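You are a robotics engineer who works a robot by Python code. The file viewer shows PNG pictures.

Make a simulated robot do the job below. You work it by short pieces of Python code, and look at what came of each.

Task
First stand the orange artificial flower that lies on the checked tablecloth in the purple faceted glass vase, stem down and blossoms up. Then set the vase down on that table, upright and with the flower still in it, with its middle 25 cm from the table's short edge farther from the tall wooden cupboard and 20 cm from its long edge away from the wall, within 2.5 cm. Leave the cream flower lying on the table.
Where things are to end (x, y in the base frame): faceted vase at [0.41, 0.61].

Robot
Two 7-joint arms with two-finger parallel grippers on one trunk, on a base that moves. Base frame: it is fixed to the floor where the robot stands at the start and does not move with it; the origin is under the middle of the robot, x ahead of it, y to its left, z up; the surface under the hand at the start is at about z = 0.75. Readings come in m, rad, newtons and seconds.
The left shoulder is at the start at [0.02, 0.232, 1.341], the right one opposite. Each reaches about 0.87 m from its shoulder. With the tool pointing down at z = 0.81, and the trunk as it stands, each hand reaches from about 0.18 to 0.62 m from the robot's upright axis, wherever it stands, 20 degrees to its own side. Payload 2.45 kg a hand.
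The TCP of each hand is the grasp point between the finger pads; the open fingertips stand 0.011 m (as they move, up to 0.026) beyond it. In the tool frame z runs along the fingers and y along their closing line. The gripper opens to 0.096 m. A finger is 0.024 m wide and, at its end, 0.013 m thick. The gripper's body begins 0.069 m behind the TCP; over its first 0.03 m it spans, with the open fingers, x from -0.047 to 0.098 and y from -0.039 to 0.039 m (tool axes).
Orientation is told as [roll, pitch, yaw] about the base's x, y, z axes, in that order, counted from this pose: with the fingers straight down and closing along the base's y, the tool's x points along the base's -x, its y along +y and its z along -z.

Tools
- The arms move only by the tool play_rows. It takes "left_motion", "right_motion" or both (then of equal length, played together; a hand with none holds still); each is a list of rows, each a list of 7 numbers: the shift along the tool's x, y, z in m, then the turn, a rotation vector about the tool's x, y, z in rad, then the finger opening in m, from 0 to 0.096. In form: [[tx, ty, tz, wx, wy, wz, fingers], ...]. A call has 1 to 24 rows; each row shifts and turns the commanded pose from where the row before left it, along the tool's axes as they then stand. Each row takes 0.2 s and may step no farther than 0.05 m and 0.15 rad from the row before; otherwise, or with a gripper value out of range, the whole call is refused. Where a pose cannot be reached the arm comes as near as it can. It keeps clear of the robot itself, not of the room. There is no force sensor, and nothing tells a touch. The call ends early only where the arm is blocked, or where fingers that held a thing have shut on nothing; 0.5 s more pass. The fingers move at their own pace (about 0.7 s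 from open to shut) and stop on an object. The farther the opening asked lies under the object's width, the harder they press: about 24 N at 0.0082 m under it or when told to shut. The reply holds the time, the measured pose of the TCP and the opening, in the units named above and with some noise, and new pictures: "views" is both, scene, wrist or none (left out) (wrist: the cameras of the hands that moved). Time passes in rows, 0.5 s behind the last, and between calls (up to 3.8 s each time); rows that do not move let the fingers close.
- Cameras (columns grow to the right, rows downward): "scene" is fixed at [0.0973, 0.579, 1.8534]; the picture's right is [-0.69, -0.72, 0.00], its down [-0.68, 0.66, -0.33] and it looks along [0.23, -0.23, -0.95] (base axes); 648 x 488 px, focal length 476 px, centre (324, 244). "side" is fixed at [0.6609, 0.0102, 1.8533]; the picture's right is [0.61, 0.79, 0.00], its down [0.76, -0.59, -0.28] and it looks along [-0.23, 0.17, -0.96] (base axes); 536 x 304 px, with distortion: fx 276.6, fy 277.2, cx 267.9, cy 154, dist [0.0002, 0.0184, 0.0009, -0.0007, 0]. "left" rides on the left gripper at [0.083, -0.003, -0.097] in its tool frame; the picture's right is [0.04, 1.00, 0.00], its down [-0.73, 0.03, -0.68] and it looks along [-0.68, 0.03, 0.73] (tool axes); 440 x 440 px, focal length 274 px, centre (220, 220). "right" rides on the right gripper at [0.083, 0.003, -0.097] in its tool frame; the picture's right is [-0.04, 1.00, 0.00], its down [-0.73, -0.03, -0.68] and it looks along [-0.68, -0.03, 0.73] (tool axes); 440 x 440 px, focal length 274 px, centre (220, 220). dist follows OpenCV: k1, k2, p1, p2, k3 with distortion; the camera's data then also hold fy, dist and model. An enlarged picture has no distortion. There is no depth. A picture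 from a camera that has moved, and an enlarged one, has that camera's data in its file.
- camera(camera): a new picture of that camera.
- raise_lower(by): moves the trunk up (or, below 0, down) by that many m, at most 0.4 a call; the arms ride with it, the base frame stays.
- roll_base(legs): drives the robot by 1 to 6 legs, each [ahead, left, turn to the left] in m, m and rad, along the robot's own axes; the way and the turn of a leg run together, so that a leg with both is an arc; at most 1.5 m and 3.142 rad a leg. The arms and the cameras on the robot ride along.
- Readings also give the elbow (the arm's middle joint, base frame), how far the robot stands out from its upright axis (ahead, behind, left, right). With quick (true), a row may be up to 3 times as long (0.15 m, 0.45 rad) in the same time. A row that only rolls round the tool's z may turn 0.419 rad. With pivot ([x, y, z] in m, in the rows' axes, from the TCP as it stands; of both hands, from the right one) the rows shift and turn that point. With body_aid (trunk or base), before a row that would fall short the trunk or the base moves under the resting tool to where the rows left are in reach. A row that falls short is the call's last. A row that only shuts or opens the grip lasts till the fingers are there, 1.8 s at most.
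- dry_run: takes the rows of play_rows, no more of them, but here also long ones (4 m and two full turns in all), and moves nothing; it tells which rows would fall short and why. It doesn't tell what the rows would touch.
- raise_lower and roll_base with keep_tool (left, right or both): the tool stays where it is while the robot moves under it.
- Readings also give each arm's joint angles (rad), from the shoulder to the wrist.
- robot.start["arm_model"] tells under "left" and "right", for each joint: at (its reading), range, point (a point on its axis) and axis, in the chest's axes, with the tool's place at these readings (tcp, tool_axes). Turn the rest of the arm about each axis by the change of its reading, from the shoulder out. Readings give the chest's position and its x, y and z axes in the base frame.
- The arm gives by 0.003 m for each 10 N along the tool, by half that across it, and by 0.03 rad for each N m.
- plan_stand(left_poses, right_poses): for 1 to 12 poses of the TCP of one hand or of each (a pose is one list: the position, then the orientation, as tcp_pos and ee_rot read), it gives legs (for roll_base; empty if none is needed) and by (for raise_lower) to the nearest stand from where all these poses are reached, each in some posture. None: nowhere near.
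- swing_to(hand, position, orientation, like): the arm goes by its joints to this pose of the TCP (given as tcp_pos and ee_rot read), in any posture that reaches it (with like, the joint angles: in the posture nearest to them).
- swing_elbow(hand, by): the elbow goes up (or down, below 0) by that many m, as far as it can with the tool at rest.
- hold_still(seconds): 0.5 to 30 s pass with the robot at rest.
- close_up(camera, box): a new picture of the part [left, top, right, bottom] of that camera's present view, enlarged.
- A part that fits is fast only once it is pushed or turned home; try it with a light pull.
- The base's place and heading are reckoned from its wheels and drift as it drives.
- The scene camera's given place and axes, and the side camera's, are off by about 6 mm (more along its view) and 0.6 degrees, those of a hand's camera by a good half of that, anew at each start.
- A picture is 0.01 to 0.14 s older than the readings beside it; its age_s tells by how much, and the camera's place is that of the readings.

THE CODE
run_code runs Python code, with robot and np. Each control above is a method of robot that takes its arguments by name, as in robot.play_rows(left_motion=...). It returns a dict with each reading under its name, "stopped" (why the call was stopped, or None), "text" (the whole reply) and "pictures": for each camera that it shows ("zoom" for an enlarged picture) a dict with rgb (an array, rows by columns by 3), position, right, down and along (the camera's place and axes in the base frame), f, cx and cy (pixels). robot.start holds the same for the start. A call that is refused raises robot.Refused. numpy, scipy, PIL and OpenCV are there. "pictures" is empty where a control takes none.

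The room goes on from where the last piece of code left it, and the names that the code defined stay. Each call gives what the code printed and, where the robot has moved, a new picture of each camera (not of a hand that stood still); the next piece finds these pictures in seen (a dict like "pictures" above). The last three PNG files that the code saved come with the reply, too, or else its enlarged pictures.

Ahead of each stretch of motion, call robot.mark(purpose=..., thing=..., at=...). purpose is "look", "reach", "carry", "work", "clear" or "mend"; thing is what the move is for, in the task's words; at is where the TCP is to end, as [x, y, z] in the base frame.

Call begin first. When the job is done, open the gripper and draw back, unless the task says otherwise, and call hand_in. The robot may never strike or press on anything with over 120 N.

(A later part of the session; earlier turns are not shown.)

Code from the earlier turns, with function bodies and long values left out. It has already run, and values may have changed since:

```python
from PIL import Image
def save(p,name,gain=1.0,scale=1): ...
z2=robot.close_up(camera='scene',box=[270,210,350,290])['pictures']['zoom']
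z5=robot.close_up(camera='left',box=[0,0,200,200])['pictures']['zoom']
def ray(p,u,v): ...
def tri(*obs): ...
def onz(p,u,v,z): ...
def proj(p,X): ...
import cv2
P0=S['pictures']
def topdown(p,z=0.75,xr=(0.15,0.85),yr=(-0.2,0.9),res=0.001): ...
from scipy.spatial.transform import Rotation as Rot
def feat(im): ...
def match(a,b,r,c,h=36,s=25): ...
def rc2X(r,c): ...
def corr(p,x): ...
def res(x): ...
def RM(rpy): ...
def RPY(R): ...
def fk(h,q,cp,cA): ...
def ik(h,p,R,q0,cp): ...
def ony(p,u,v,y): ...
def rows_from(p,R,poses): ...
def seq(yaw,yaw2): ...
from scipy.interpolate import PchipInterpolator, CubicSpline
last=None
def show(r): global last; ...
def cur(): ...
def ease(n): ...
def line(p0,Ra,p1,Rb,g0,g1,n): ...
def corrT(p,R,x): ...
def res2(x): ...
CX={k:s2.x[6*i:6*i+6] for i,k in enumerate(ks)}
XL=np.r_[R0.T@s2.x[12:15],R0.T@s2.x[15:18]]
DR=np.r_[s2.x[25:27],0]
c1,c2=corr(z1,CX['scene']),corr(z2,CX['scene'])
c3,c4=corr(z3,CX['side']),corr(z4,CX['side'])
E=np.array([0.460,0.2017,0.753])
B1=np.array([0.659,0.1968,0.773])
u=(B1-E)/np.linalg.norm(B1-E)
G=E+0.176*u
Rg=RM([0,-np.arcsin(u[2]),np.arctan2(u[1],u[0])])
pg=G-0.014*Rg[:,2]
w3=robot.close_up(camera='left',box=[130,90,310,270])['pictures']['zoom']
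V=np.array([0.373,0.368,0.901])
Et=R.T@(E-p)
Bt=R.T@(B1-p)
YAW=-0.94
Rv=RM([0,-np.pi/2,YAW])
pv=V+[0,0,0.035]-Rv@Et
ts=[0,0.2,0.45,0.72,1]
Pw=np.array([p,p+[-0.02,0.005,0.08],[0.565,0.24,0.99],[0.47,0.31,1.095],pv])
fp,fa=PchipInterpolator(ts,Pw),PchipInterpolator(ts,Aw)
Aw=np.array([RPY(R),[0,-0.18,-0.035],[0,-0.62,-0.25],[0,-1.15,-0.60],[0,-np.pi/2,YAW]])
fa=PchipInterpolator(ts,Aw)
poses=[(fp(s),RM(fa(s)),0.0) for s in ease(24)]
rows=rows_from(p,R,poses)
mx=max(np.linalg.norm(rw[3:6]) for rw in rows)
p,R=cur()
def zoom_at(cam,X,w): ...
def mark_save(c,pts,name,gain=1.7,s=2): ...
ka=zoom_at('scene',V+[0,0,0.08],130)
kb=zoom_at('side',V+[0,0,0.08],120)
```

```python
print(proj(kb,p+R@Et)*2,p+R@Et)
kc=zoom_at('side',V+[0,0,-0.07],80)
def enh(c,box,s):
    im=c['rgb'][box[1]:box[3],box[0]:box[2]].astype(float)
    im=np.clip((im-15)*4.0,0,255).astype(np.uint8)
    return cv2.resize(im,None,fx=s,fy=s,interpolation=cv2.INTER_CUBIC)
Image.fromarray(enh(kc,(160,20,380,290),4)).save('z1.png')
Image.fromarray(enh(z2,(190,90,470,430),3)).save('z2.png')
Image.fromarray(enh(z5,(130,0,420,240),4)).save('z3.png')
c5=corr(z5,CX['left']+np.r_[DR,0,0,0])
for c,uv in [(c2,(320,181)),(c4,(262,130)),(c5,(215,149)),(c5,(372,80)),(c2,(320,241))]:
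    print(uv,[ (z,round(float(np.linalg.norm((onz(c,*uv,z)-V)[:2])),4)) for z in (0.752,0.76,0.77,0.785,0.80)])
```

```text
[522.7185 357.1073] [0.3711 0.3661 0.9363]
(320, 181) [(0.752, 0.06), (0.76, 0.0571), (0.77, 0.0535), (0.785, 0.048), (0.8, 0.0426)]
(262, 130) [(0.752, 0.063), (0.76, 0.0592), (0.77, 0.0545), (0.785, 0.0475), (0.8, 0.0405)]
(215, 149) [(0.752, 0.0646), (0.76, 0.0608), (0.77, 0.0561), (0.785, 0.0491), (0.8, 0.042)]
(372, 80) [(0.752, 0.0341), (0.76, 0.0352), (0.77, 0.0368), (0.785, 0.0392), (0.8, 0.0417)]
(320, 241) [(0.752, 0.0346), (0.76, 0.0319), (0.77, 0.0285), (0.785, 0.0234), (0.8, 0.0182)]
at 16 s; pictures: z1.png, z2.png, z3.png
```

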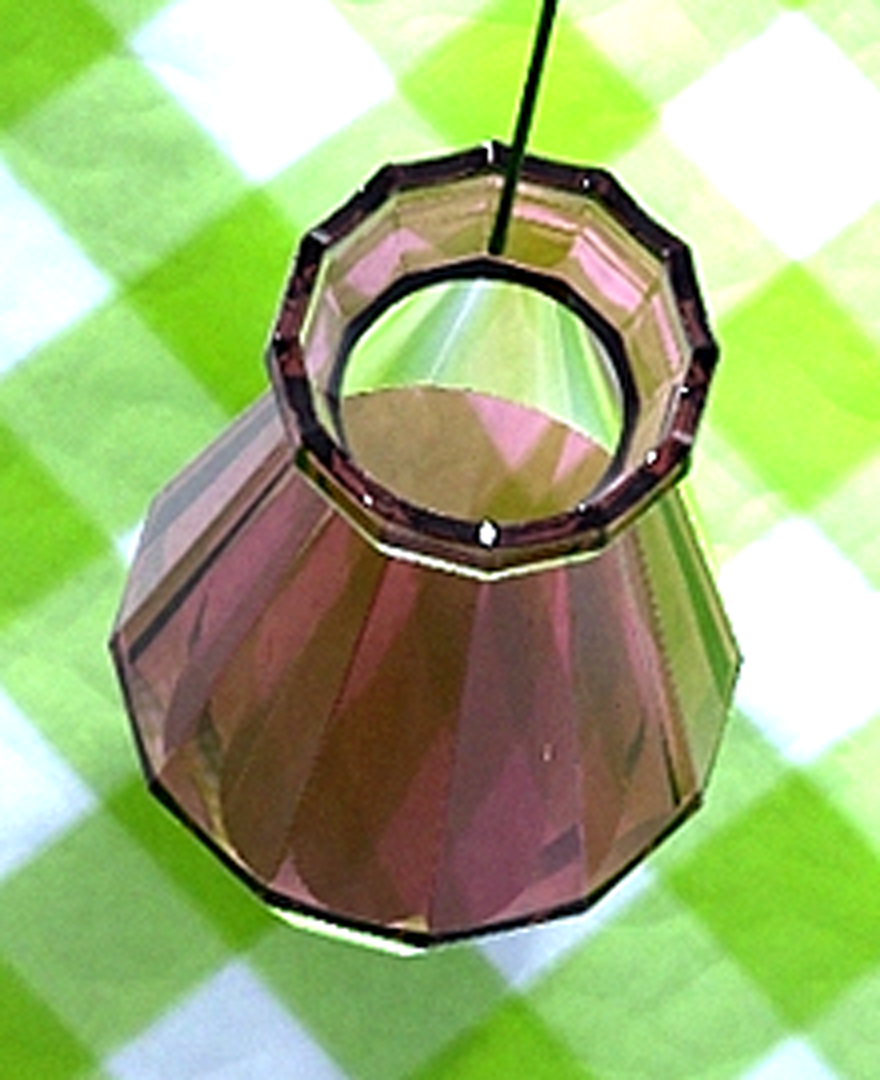

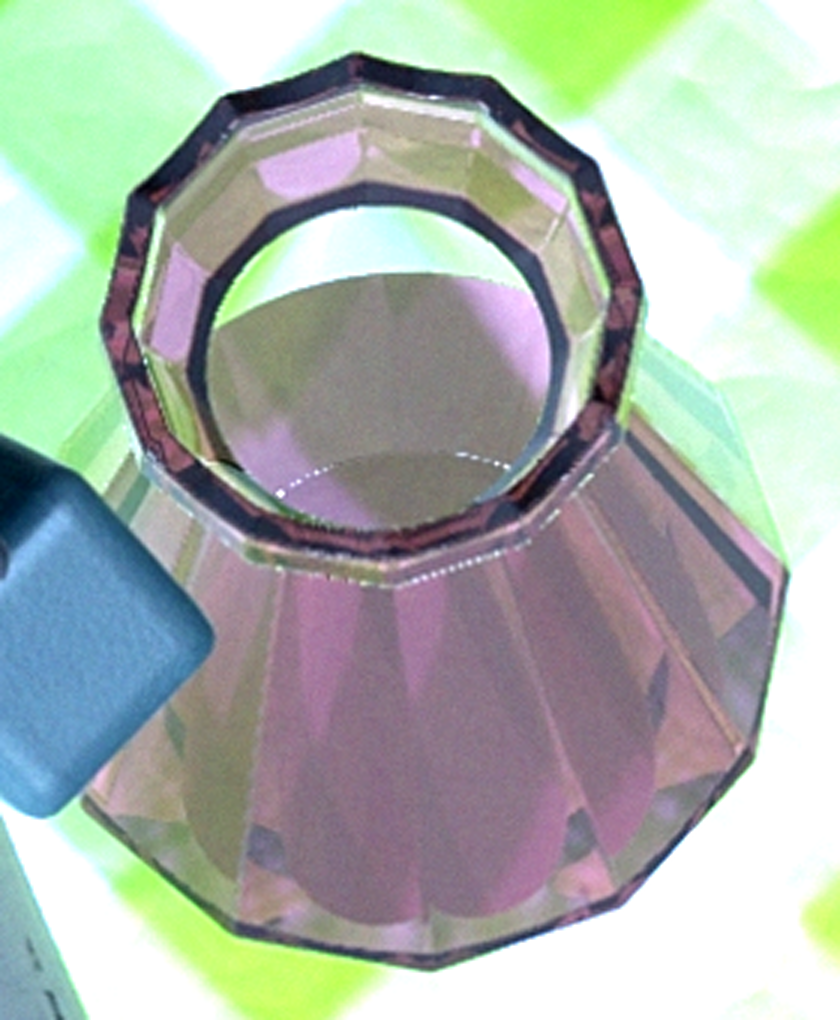

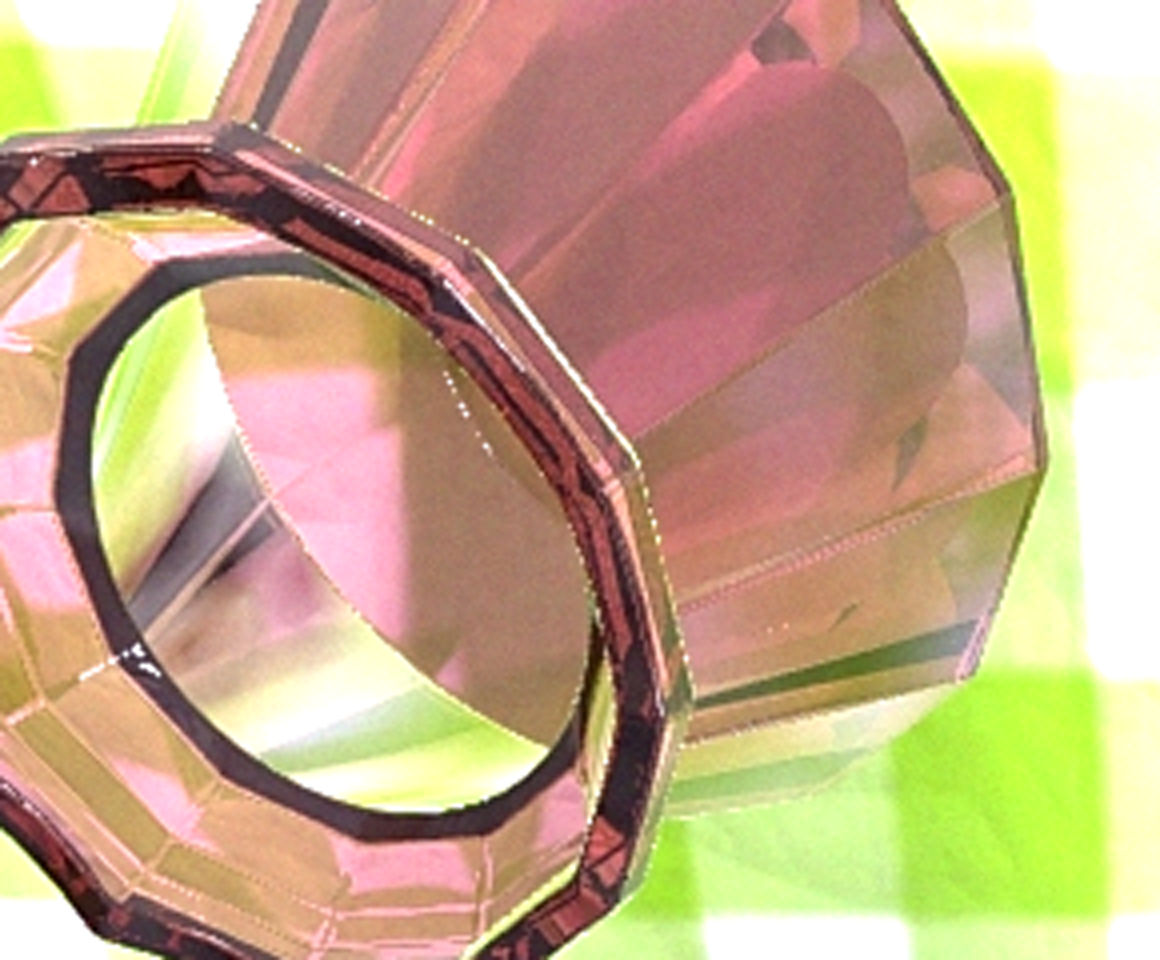

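```python
V=np.array([0.3735,0.3668,0.901])
fw=np.array([np.cos(YAW),np.sin(YAW),0])
lean=np.radians(12.3)
e0=p+R@Et;e1=np.array([V[0],V[1],0.7635])-0.010*fw
poses=[]
for s in ease(14):
    RR=RM([0,-np.pi/2+lean*s**1.5,YAW]);e=e0+(e1-e0)*s
    poses.append((e-RR@Et,RR,0.0))
    up=-RR[:,0];print(e,(e+up*(0.882-e[2])/up[2]-V)[:2])
rows=rows_from(p,R,poses)
t=robot.dry_run(left_motion=rows)['text'];print(t);assert 'every' in t
robot.mark(purpose='carry',thing='orange artificial flower',at=poses[-1][0].tolist())
show(robot.play_rows(left_motion=rows))
p,R=cur();print(p+R@Et)
ka=zoom_at('scene',V+[0,0,0.0],130);kb=zoom_at('side',V+[0,0,0.0],100)
mark_save(ka,[p+R@Bt],'z1.png');mark_save(kb,[p+R@Bt],'z2.png')
w4=robot.close_up(camera='left',box=[90,0,370,280])['pictures']['zoom'];save(w4,'z3.png',2,2)
```

```text
[0.371  0.3664 0.9311] [-0.0025 -0.0004]
[0.3708 0.3668 0.9229] [-0.0028  0.0002]
[0.3706 0.3674 0.912 ] [-0.0031  0.0008]
[0.3703 0.368  0.8987] [-0.0034  0.0015]
[0.37   0.3688 0.8836] [-0.0035  0.002 ]
[0.3697 0.3696 0.8671] [-0.0033  0.0022]
[0.3694 0.3705 0.8499] [-0.0027  0.0017]
[0.369  0.3714 0.8327] [-0.0016  0.0006]
[0.3687 0.3722 0.8163] [ 0.     -0.0012]
[0.3684 0.373  0.8011] [ 0.002  -0.0036]
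[0.3681 0.3736 0.7878] [ 0.0042 -0.0063]
[0.3679 0.3742 0.7769] [ 0.0063 -0.0089]
[0.3677 0.3746 0.7687] [ 0.0081 -0.0112]
[0.3676 0.3749 0.7635] [ 0.0093 -0.0128]
every row is in reach
stopped None
  time_s 19.7
  left_tcp_pos [0.3827, 0.3543, 0.9394]
  left_ee_rot [-0.005, -1.351, -0.937]
  left_opening 0.0017
  left_elbow [-0.0147, 0.3976, 0.8828]
  left_joint angles [-0.178, 0.323, 0.578, 2.039, 1.679, -1.421, -1.093]
  right_tcp_pos [0.4525, 0.043, 0.809]
  right_elbow [0.2188, -0.153, 0.9216]
  robot x, y, heading [-0.0003, 0.0434, -0.0]
  chest position [0.0099, 0.0445, 1.1999]
[0.3668 0.3758 0.7634]
at 20 s; pictures: scene, left, side, z1.png, z2.png, z3.png
```

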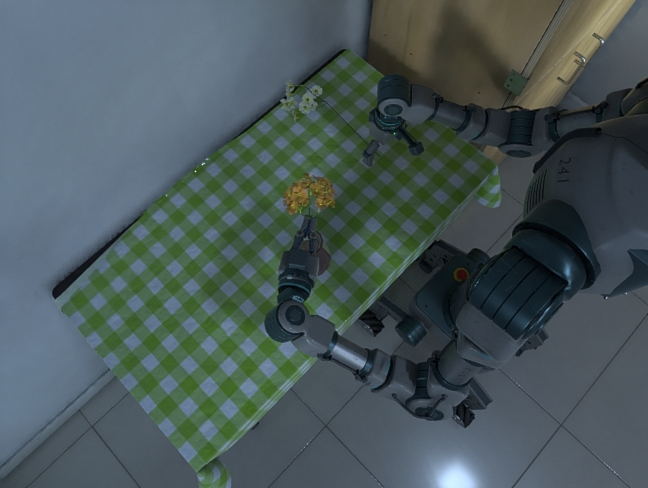

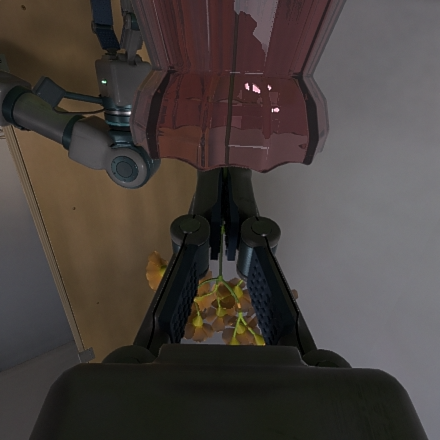

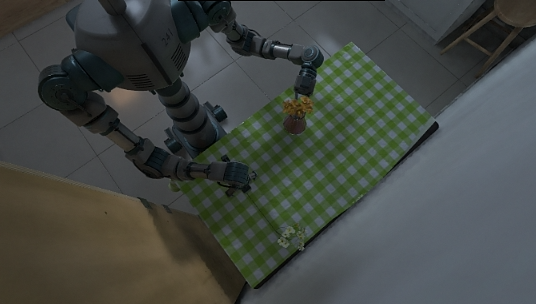

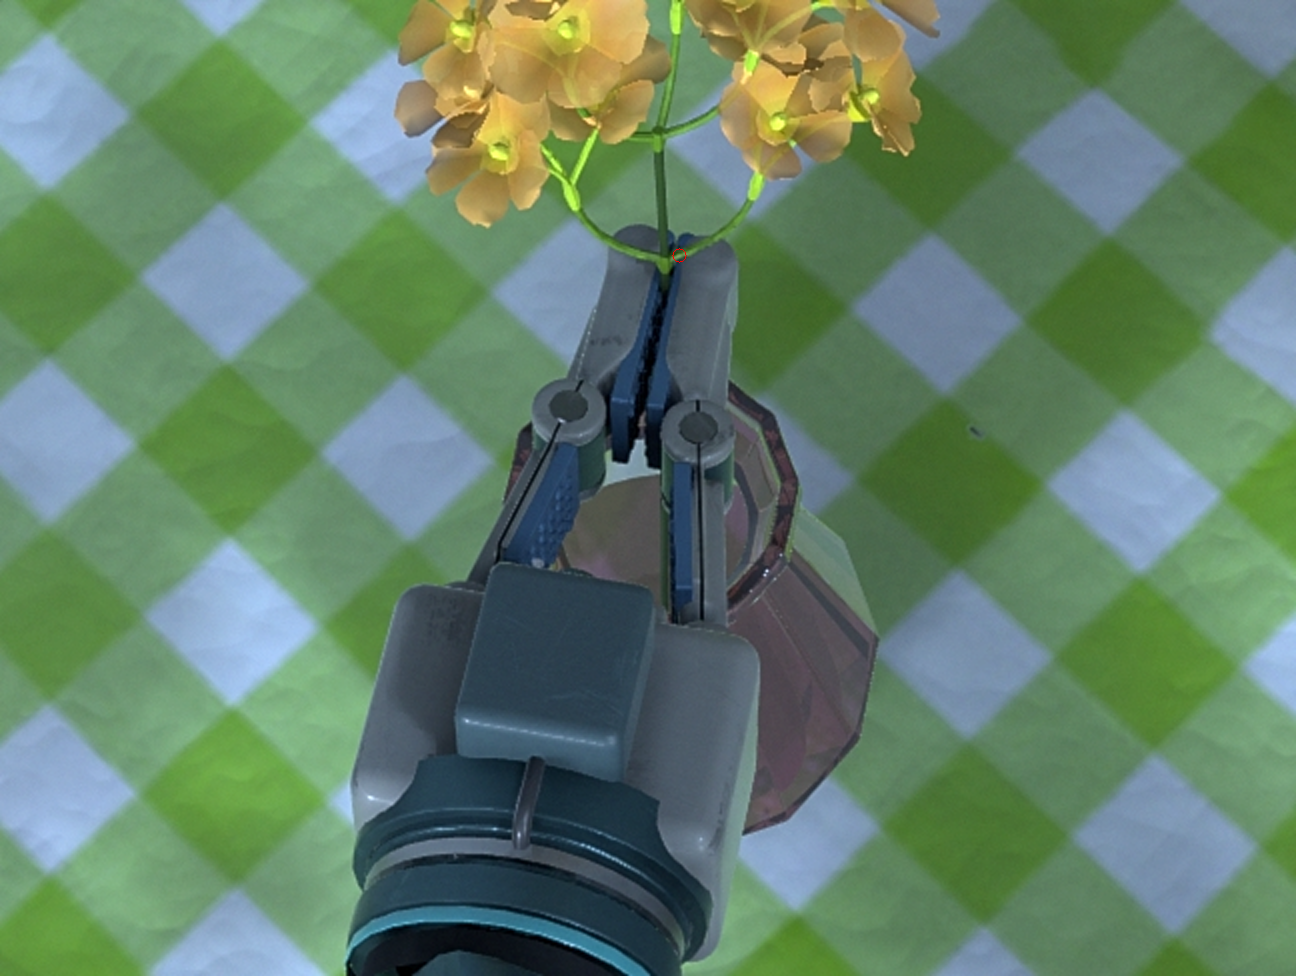

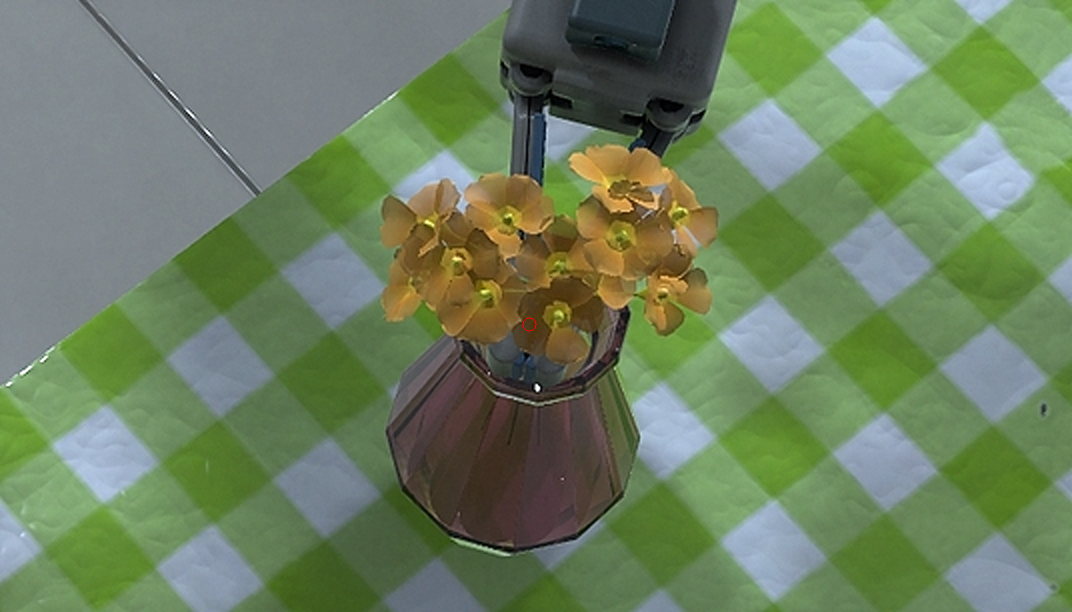

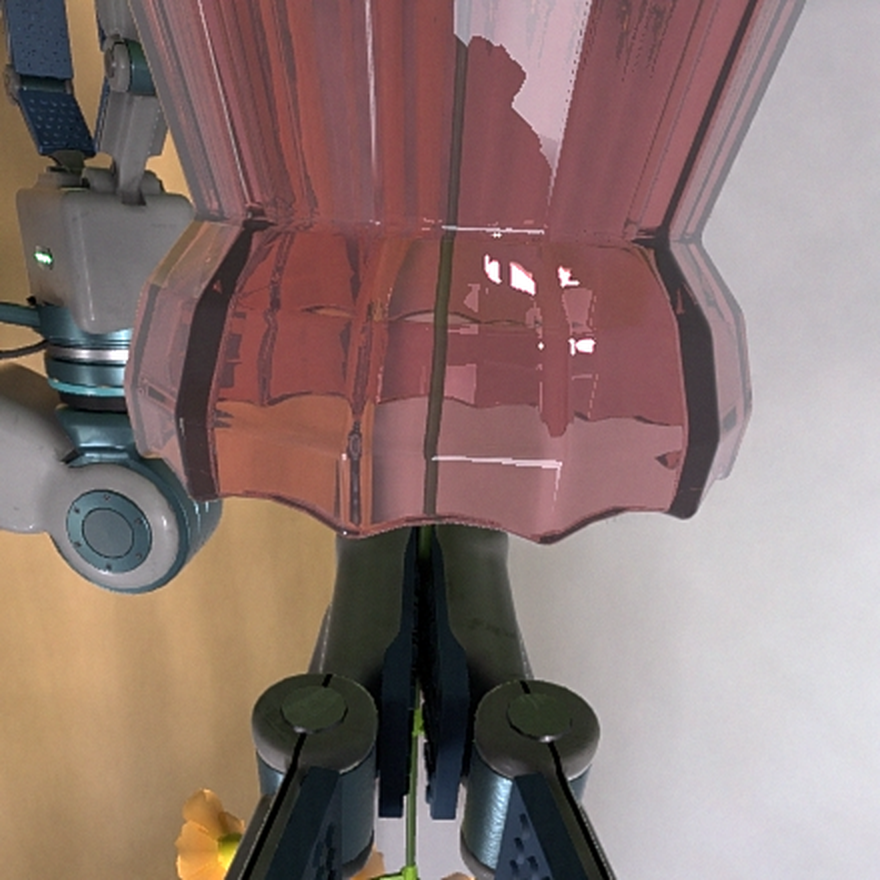

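```python
cw=corrT(w4,R,XL);sd=np.array([-fw[1],fw[0],0])
def prof(c,u,v,V):
    o,d=ray(c,u,v);t=((V-o)[:2]@d[:2])/(d[:2]@d[:2]);X=o+t*d;return round(X[2],4),round(float(np.linalg.norm((X-V)[:2])),4)
for uv in [(100,0),(150,118),(195,219),(145,285),(125,385),(805,0),(755,120),(701,243),(744,310),(752,412)]: print(uv,prof(cw,uv[0]/2,uv[1]/2,V))
# table edges in the fitted frame
ed=robot.close_up(camera='scene',box=[40,250,356,488])['pictures']['zoom'];ced=corr(ed,CX['scene'])
td=topdown(ced,0.7516,(0.15,0.8),(0.35,0.95),0.0005)
Image.fromarray(np.clip(td*1.8,0,255).astype(np.uint8)).save('z1.png')
```

```text
(100, 0) (np.float64(0.8655), 0.0309)
(150, 118) (np.float64(0.8733), 0.0278)
(195, 219) (np.float64(0.8809), 0.0245)
(145, 285) (np.float64(0.8865), 0.0296)
(125, 385) (np.float64(0.8953), 0.0324)
(805, 0) (np.float64(0.8632), 0.0286)
(755, 120) (np.float64(0.8713), 0.0267)
(701, 243) (np.float64(0.8808), 0.0242)
(744, 310) (np.float64(0.886), 0.0292)
(752, 412) (np.float64(0.8947), 0.0319)
at 20 s; pictures: z1.png
```

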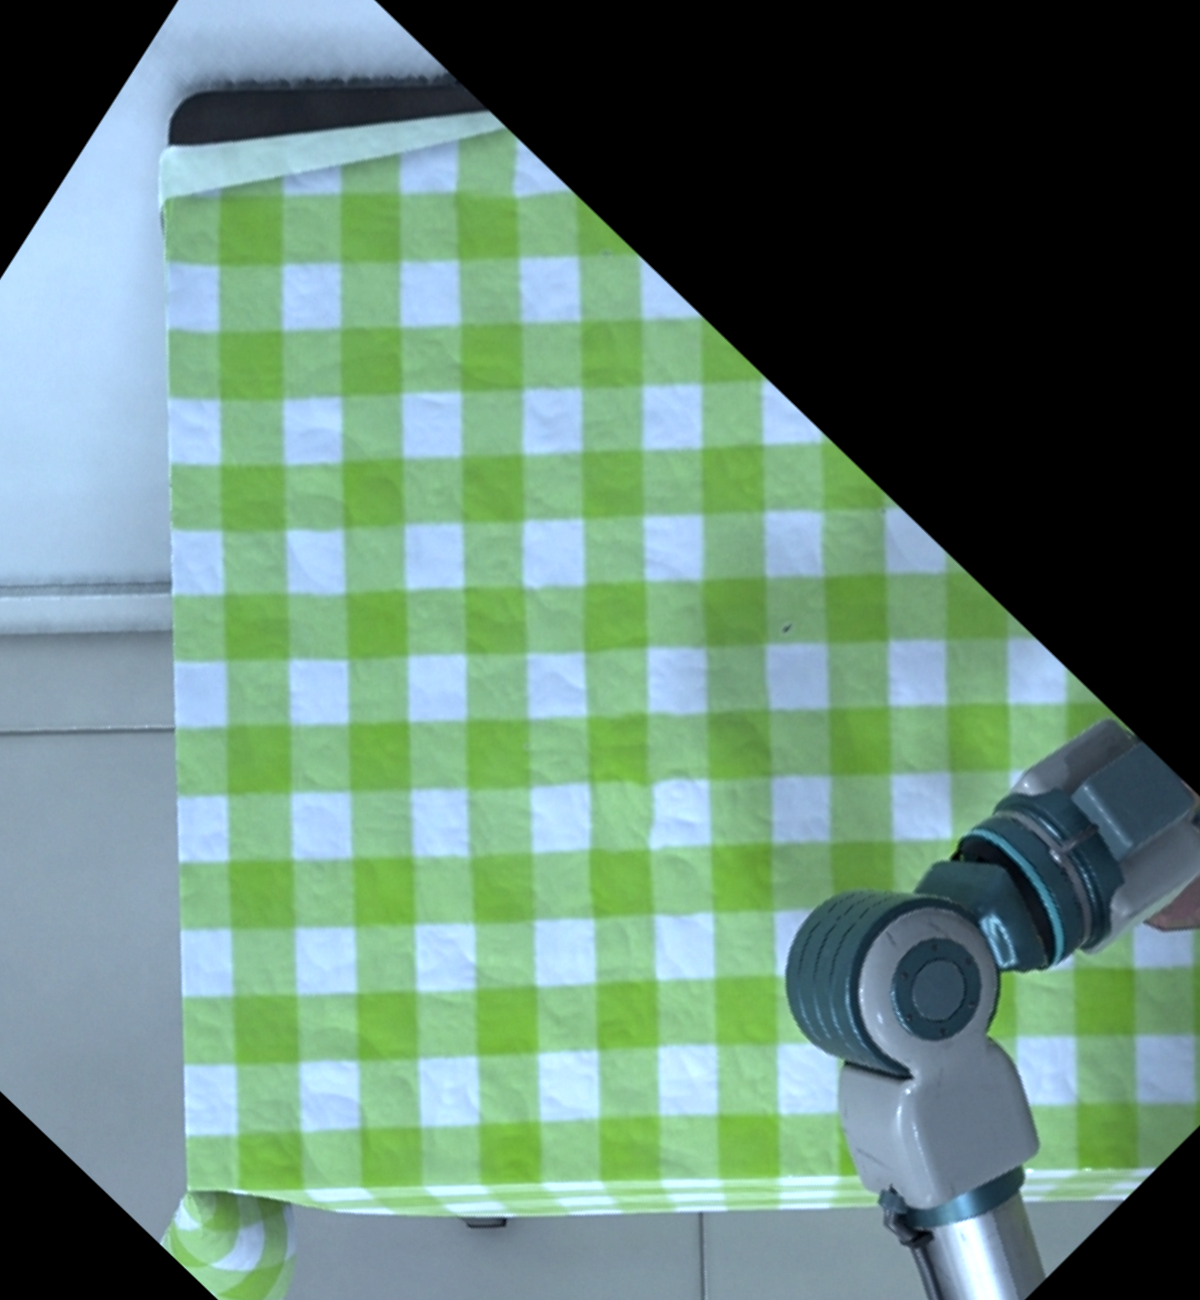

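```python
robot.mark(purpose='clear',thing='orange artificial flower',at=p.tolist())
show(robot.play_rows(left_motion=[[0,0,0,0,0,0,0.016],[0,0,-0.003,0,0,0,0.045],[0,0,-0.003,0,0,0,0.075],[0,0,-0.001,0,0,0,0.096]]))
p,R=cur()
ka=zoom_at('scene',V+[0,0,0.06],160);kb=zoom_at('side',V+[0,0,0.0],100)
mark_save(ka,[],'z1.png');mark_save(kb,[],'z2.png')
```

```text
stopped None
  time_s 21.1
  left_tcp_pos [0.3781, 0.3601, 0.942]
  left_ee_rot [0.006, -1.352, -0.943]
  left_opening 0.0959
  left_elbow [-0.0192, 0.4026, 0.8824]
  left_joint angles [-0.187, 0.33, 0.595, 2.04, 1.693, -1.429, -1.096]
  right_tcp_pos [0.4524, 0.0431, 0.809]
  right_elbow [0.2188, -0.153, 0.9216]
  robot x, y, heading [-0.0003, 0.0434, -0.0]
  chest position [0.0098, 0.0444, 1.1999]
at 21 s; pictures: scene, left, side, z1.png, z2.png
```

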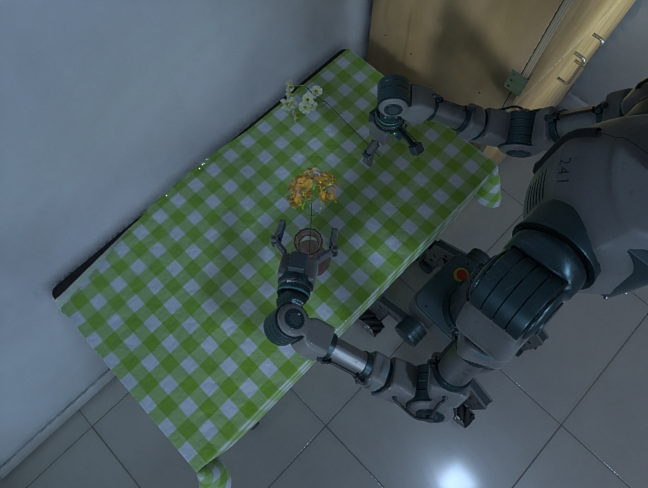

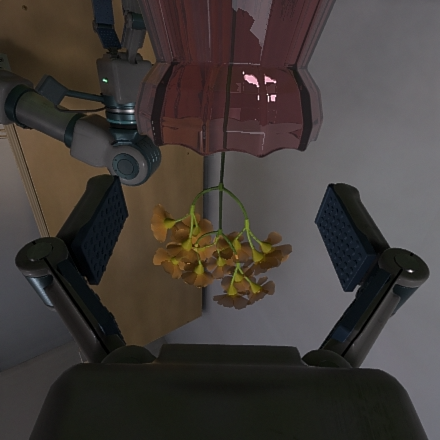

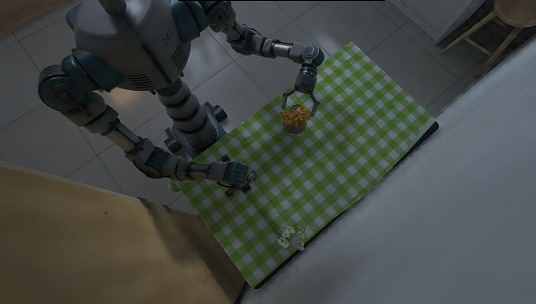

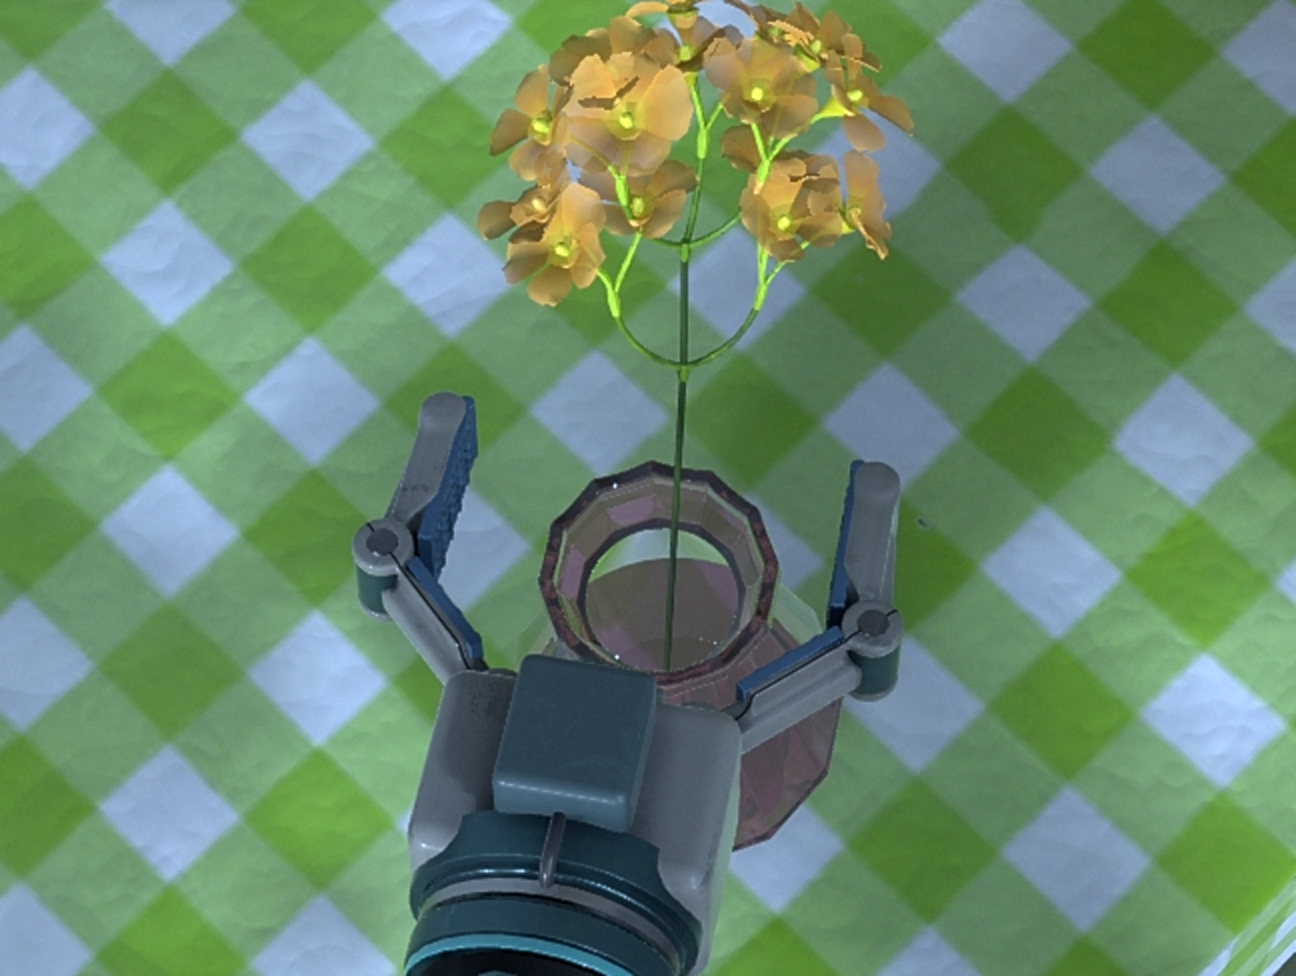

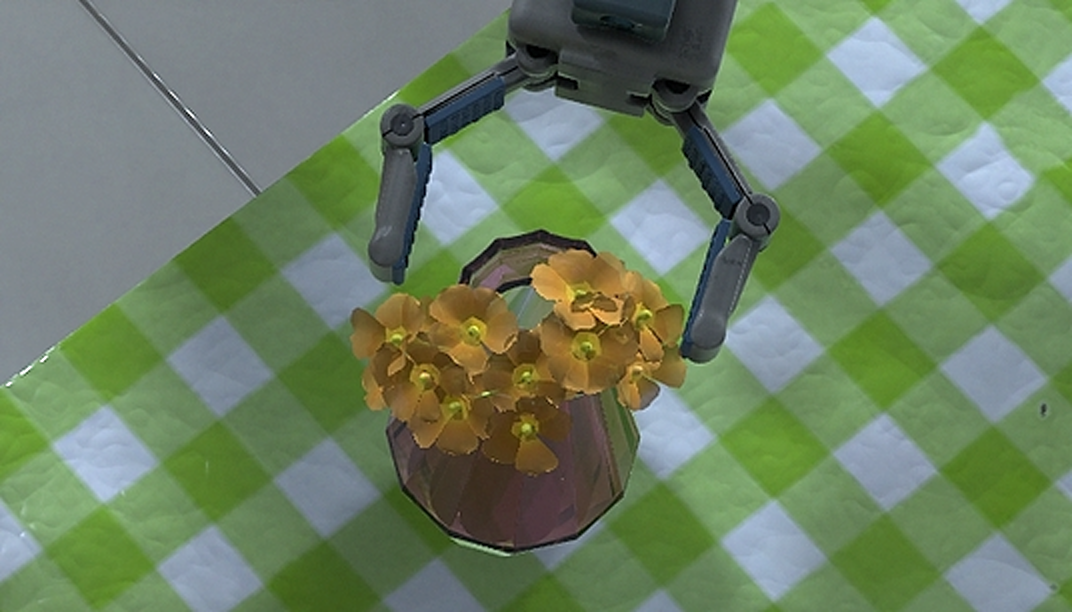

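```python
for z in (1.11,1.12,1.135): print(z,0.4006+DR[0]-onz(c2,240,333,z)[0])
wf=corrT(seen['left'],R,XL)
f1=tri((ka,683/2,366/2),(wf,221.5,187));f2=tri((ka,684/2,246/2),(wf,219,231));print(f1,f2)
Rq=RM([0,-np.pi/2+0.07,YAW]);pq=np.array([V[0],V[1],0.8748])-0.001*Rq[:,2]
YAW2=YAW+0.30
Rq2=RM([0,-np.pi/2+0.07,YAW2]);pq2=np.array([0.411,0.610,0.8748])-0.001*Rq2[:,2]
pc=pq2-0.09*Rq2[:,2]+[0,0,0.03]
print(robot.dry_run(left_motion=rows_from(p,R,[(pq,Rq,0.09),(pq+[0,0,0.04],Rq,0.05),(pq2+[0,0,0.04],Rq2,0.05),(pq2,Rq2,0.05),(pc,Rq2,0.09)]))['text'])
q=np.array(last['left_joint angles']);cp=np.array(last['chest position'])
for pp,RR in [(pq,Rq),((pq+pq2)/2,Rq),(pq2,Rq2),(pc,Rq2)]:
    q,e,er,el=ik('left',pp,RR,q,cp);print(q,e,el)
```

```text
1.11 0.10389952180622719
1.12 0.10657483270130197
1.135 0.11058779904391419
(array([0.3987, 0.3331, 0.9429]), [np.float64(0.0007), np.float64(0.0007)]) (array([0.4085, 0.321 , 0.9825]), [np.float64(0.0013), np.float64(0.0013)])
every row is in reach
[-0.2039  0.2194  0.6088  1.7716  1.7862 -1.4855 -1.4175] 7.863317391455373e-06 [-0.0175  0.3646  0.8718]
[-0.0479  0.4579  0.6823  1.3652  1.8882 -1.644  -1.5238] 1.329411343746163e-05 [0.0344 0.4418 0.901 ]
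[ 0.0358  0.5837  0.7856  1.0767  1.876  -1.5346 -1.5998] 1.0161884066577868e-05 [0.0565 0.48   0.9275]
[-0.0866  0.6824  0.9403  1.0495  1.9589 -1.6711 -1.568 ] 3.334268147355616e-06 [0.0214 0.5084 0.9497]
at 21 s; pictures: scene, side
```

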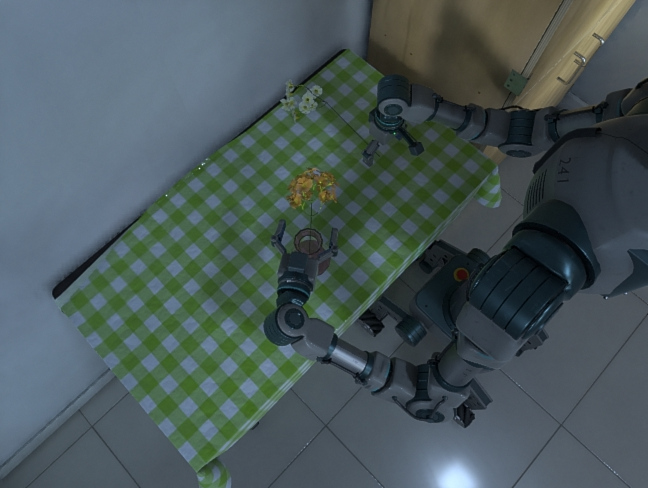

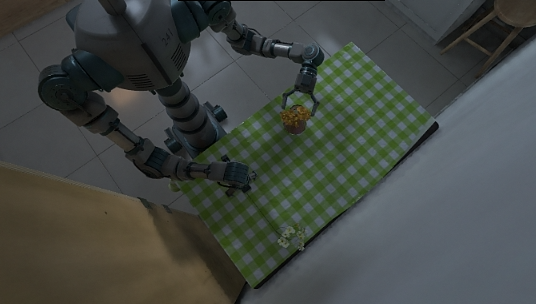

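```python
robot.mark(purpose='reach',thing='purple faceted glass vase',at=pq.tolist())
poses=line(p,R,pq,Rq,0.096,0.086,6)+[(pq,Rq,0.064),(pq,Rq,0.044)]
show(robot.play_rows(left_motion=rows_from(p,R,poses)))
p,R=cur()
ka=zoom_at('scene',V+[0,0,0.0],130)
mark_save(ka,[],'z1.png');save(robot.camera(camera='left')['pictures']['left'],'z2.png',2,2)
```

```text
stopped None
  time_s 23.6
  left_tcp_pos [0.3753, 0.3677, 0.8753]
  left_ee_rot [0.032, -1.504, -0.977]
  left_opening 0.0559
  left_elbow [-0.0216, 0.3709, 0.8746]
  left_joint angles [-0.19, 0.229, 0.597, 1.789, 1.799, -1.464, -1.417]
  right_tcp_pos [0.4524, 0.043, 0.809]
  right_elbow [0.2188, -0.153, 0.9216]
  robot x, y, heading [-0.0003, 0.0434, -0.0]
  chest position [0.0098, 0.0443, 1.1999]
at 24 s; pictures: scene, left, side, z1.png, z2.png
```

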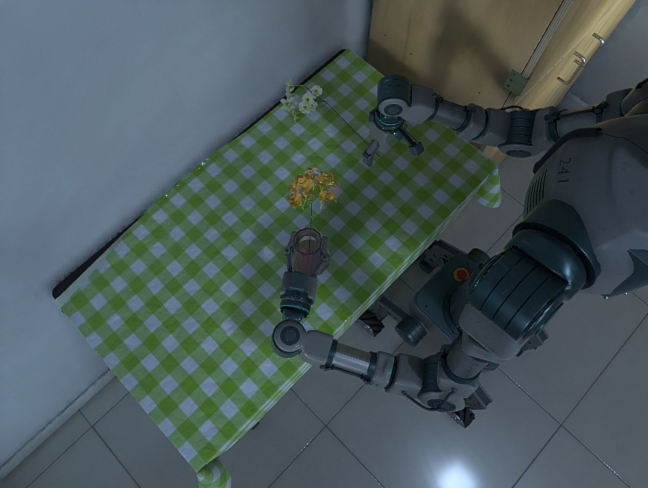

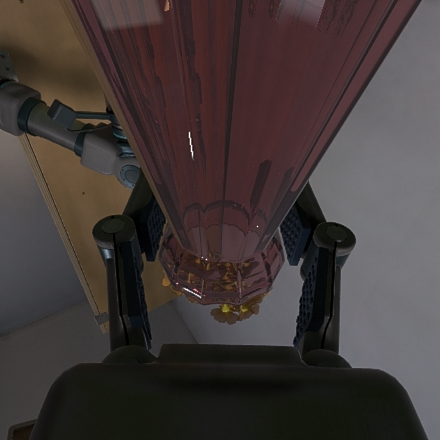

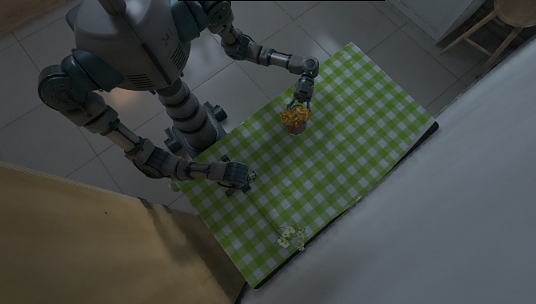

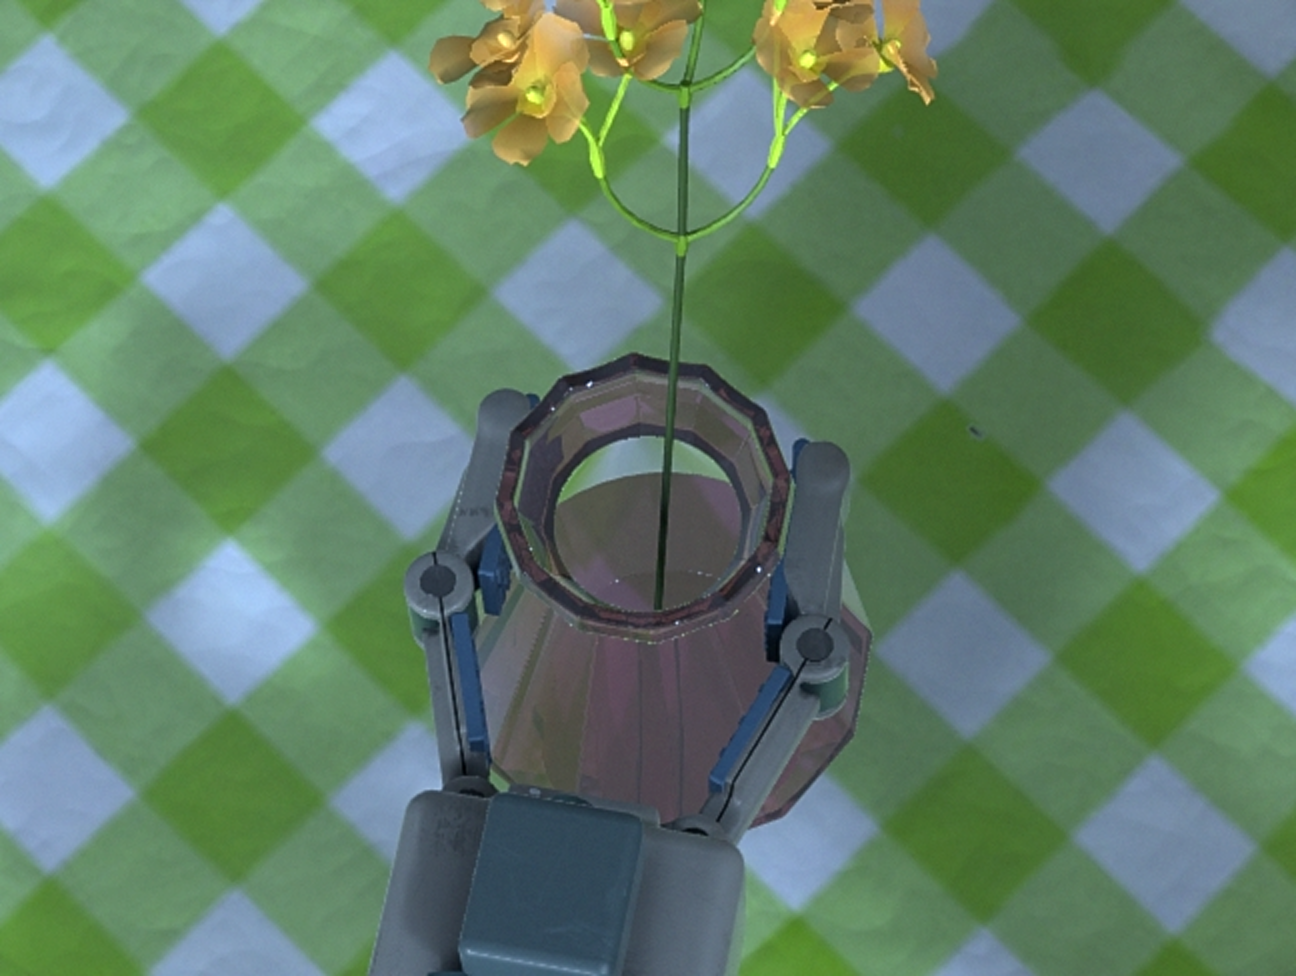

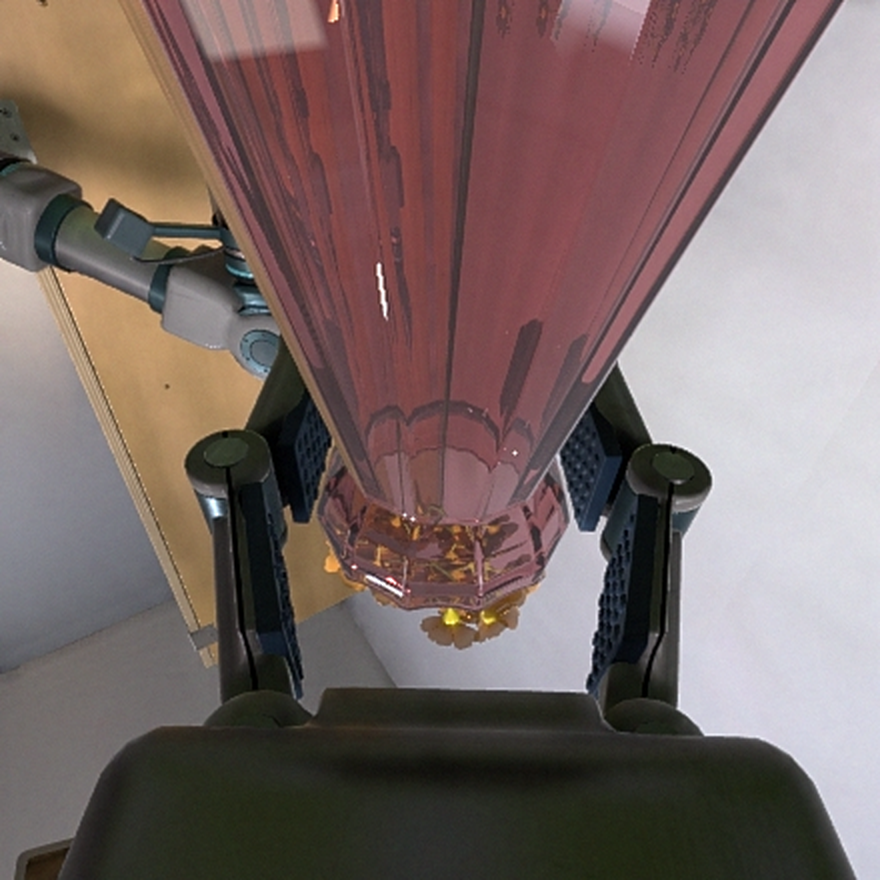

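```python
pt=np.array([0.4115,0.610,p[2]-0.0003])
robot.mark(purpose='carry',thing='purple faceted glass vase',at=pt.tolist())
n=20;poses=[]
for t in np.arange(1,n+1)/n:
    x=np.clip((t-0.08)/0.8,0,1);s=x*x*(3-2*x)
    pp=p+(pt-p)*s+[0,0,0.04*np.sin(np.pi*min(t,1-1e-12))**1.4]
    poses.append((pp,Rot.from_euler('z',0.28*s).as_matrix()@R,0.044))
rows=rows_from(p,R,poses)
t=robot.dry_run(left_motion=rows)['text'];assert 'every' in t,t
show(robot.play_rows(left_motion=rows))
p,R=cur()
V2=np.array([0.411,0.61,0.901])
ka=zoom_at('scene',V2,130);kb=zoom_at('side',V2,100)
mark_save(ka,[V2],'z1.png');mark_save(kb,[V2],'z2.png');save(robot.camera(camera='left')['pictures']['left'],'z3.png',2,2)
```

```text
stopped None
  time_s 27.9
  left_tcp_pos [0.4062, 0.6117, 0.8993]
  left_ee_rot [-0.99, -1.544, 0.321]
  left_opening 0.0607
  left_elbow [0.0618, 0.4841, 0.9278]
  left_joint angles [0.079, 0.6, 0.799, 1.072, 1.925, -1.578, -1.555]
  right_tcp_pos [0.4505, 0.0385, 0.8098]
  right_elbow [0.2203, -0.1557, 0.9186]
  robot x, y, heading [-0.0003, 0.0434, -0.0]
  chest position [0.0038, 0.0366, 1.2009]
at 28 s; pictures: scene, right, left, side, z1.png, z2.png, z3.png
```

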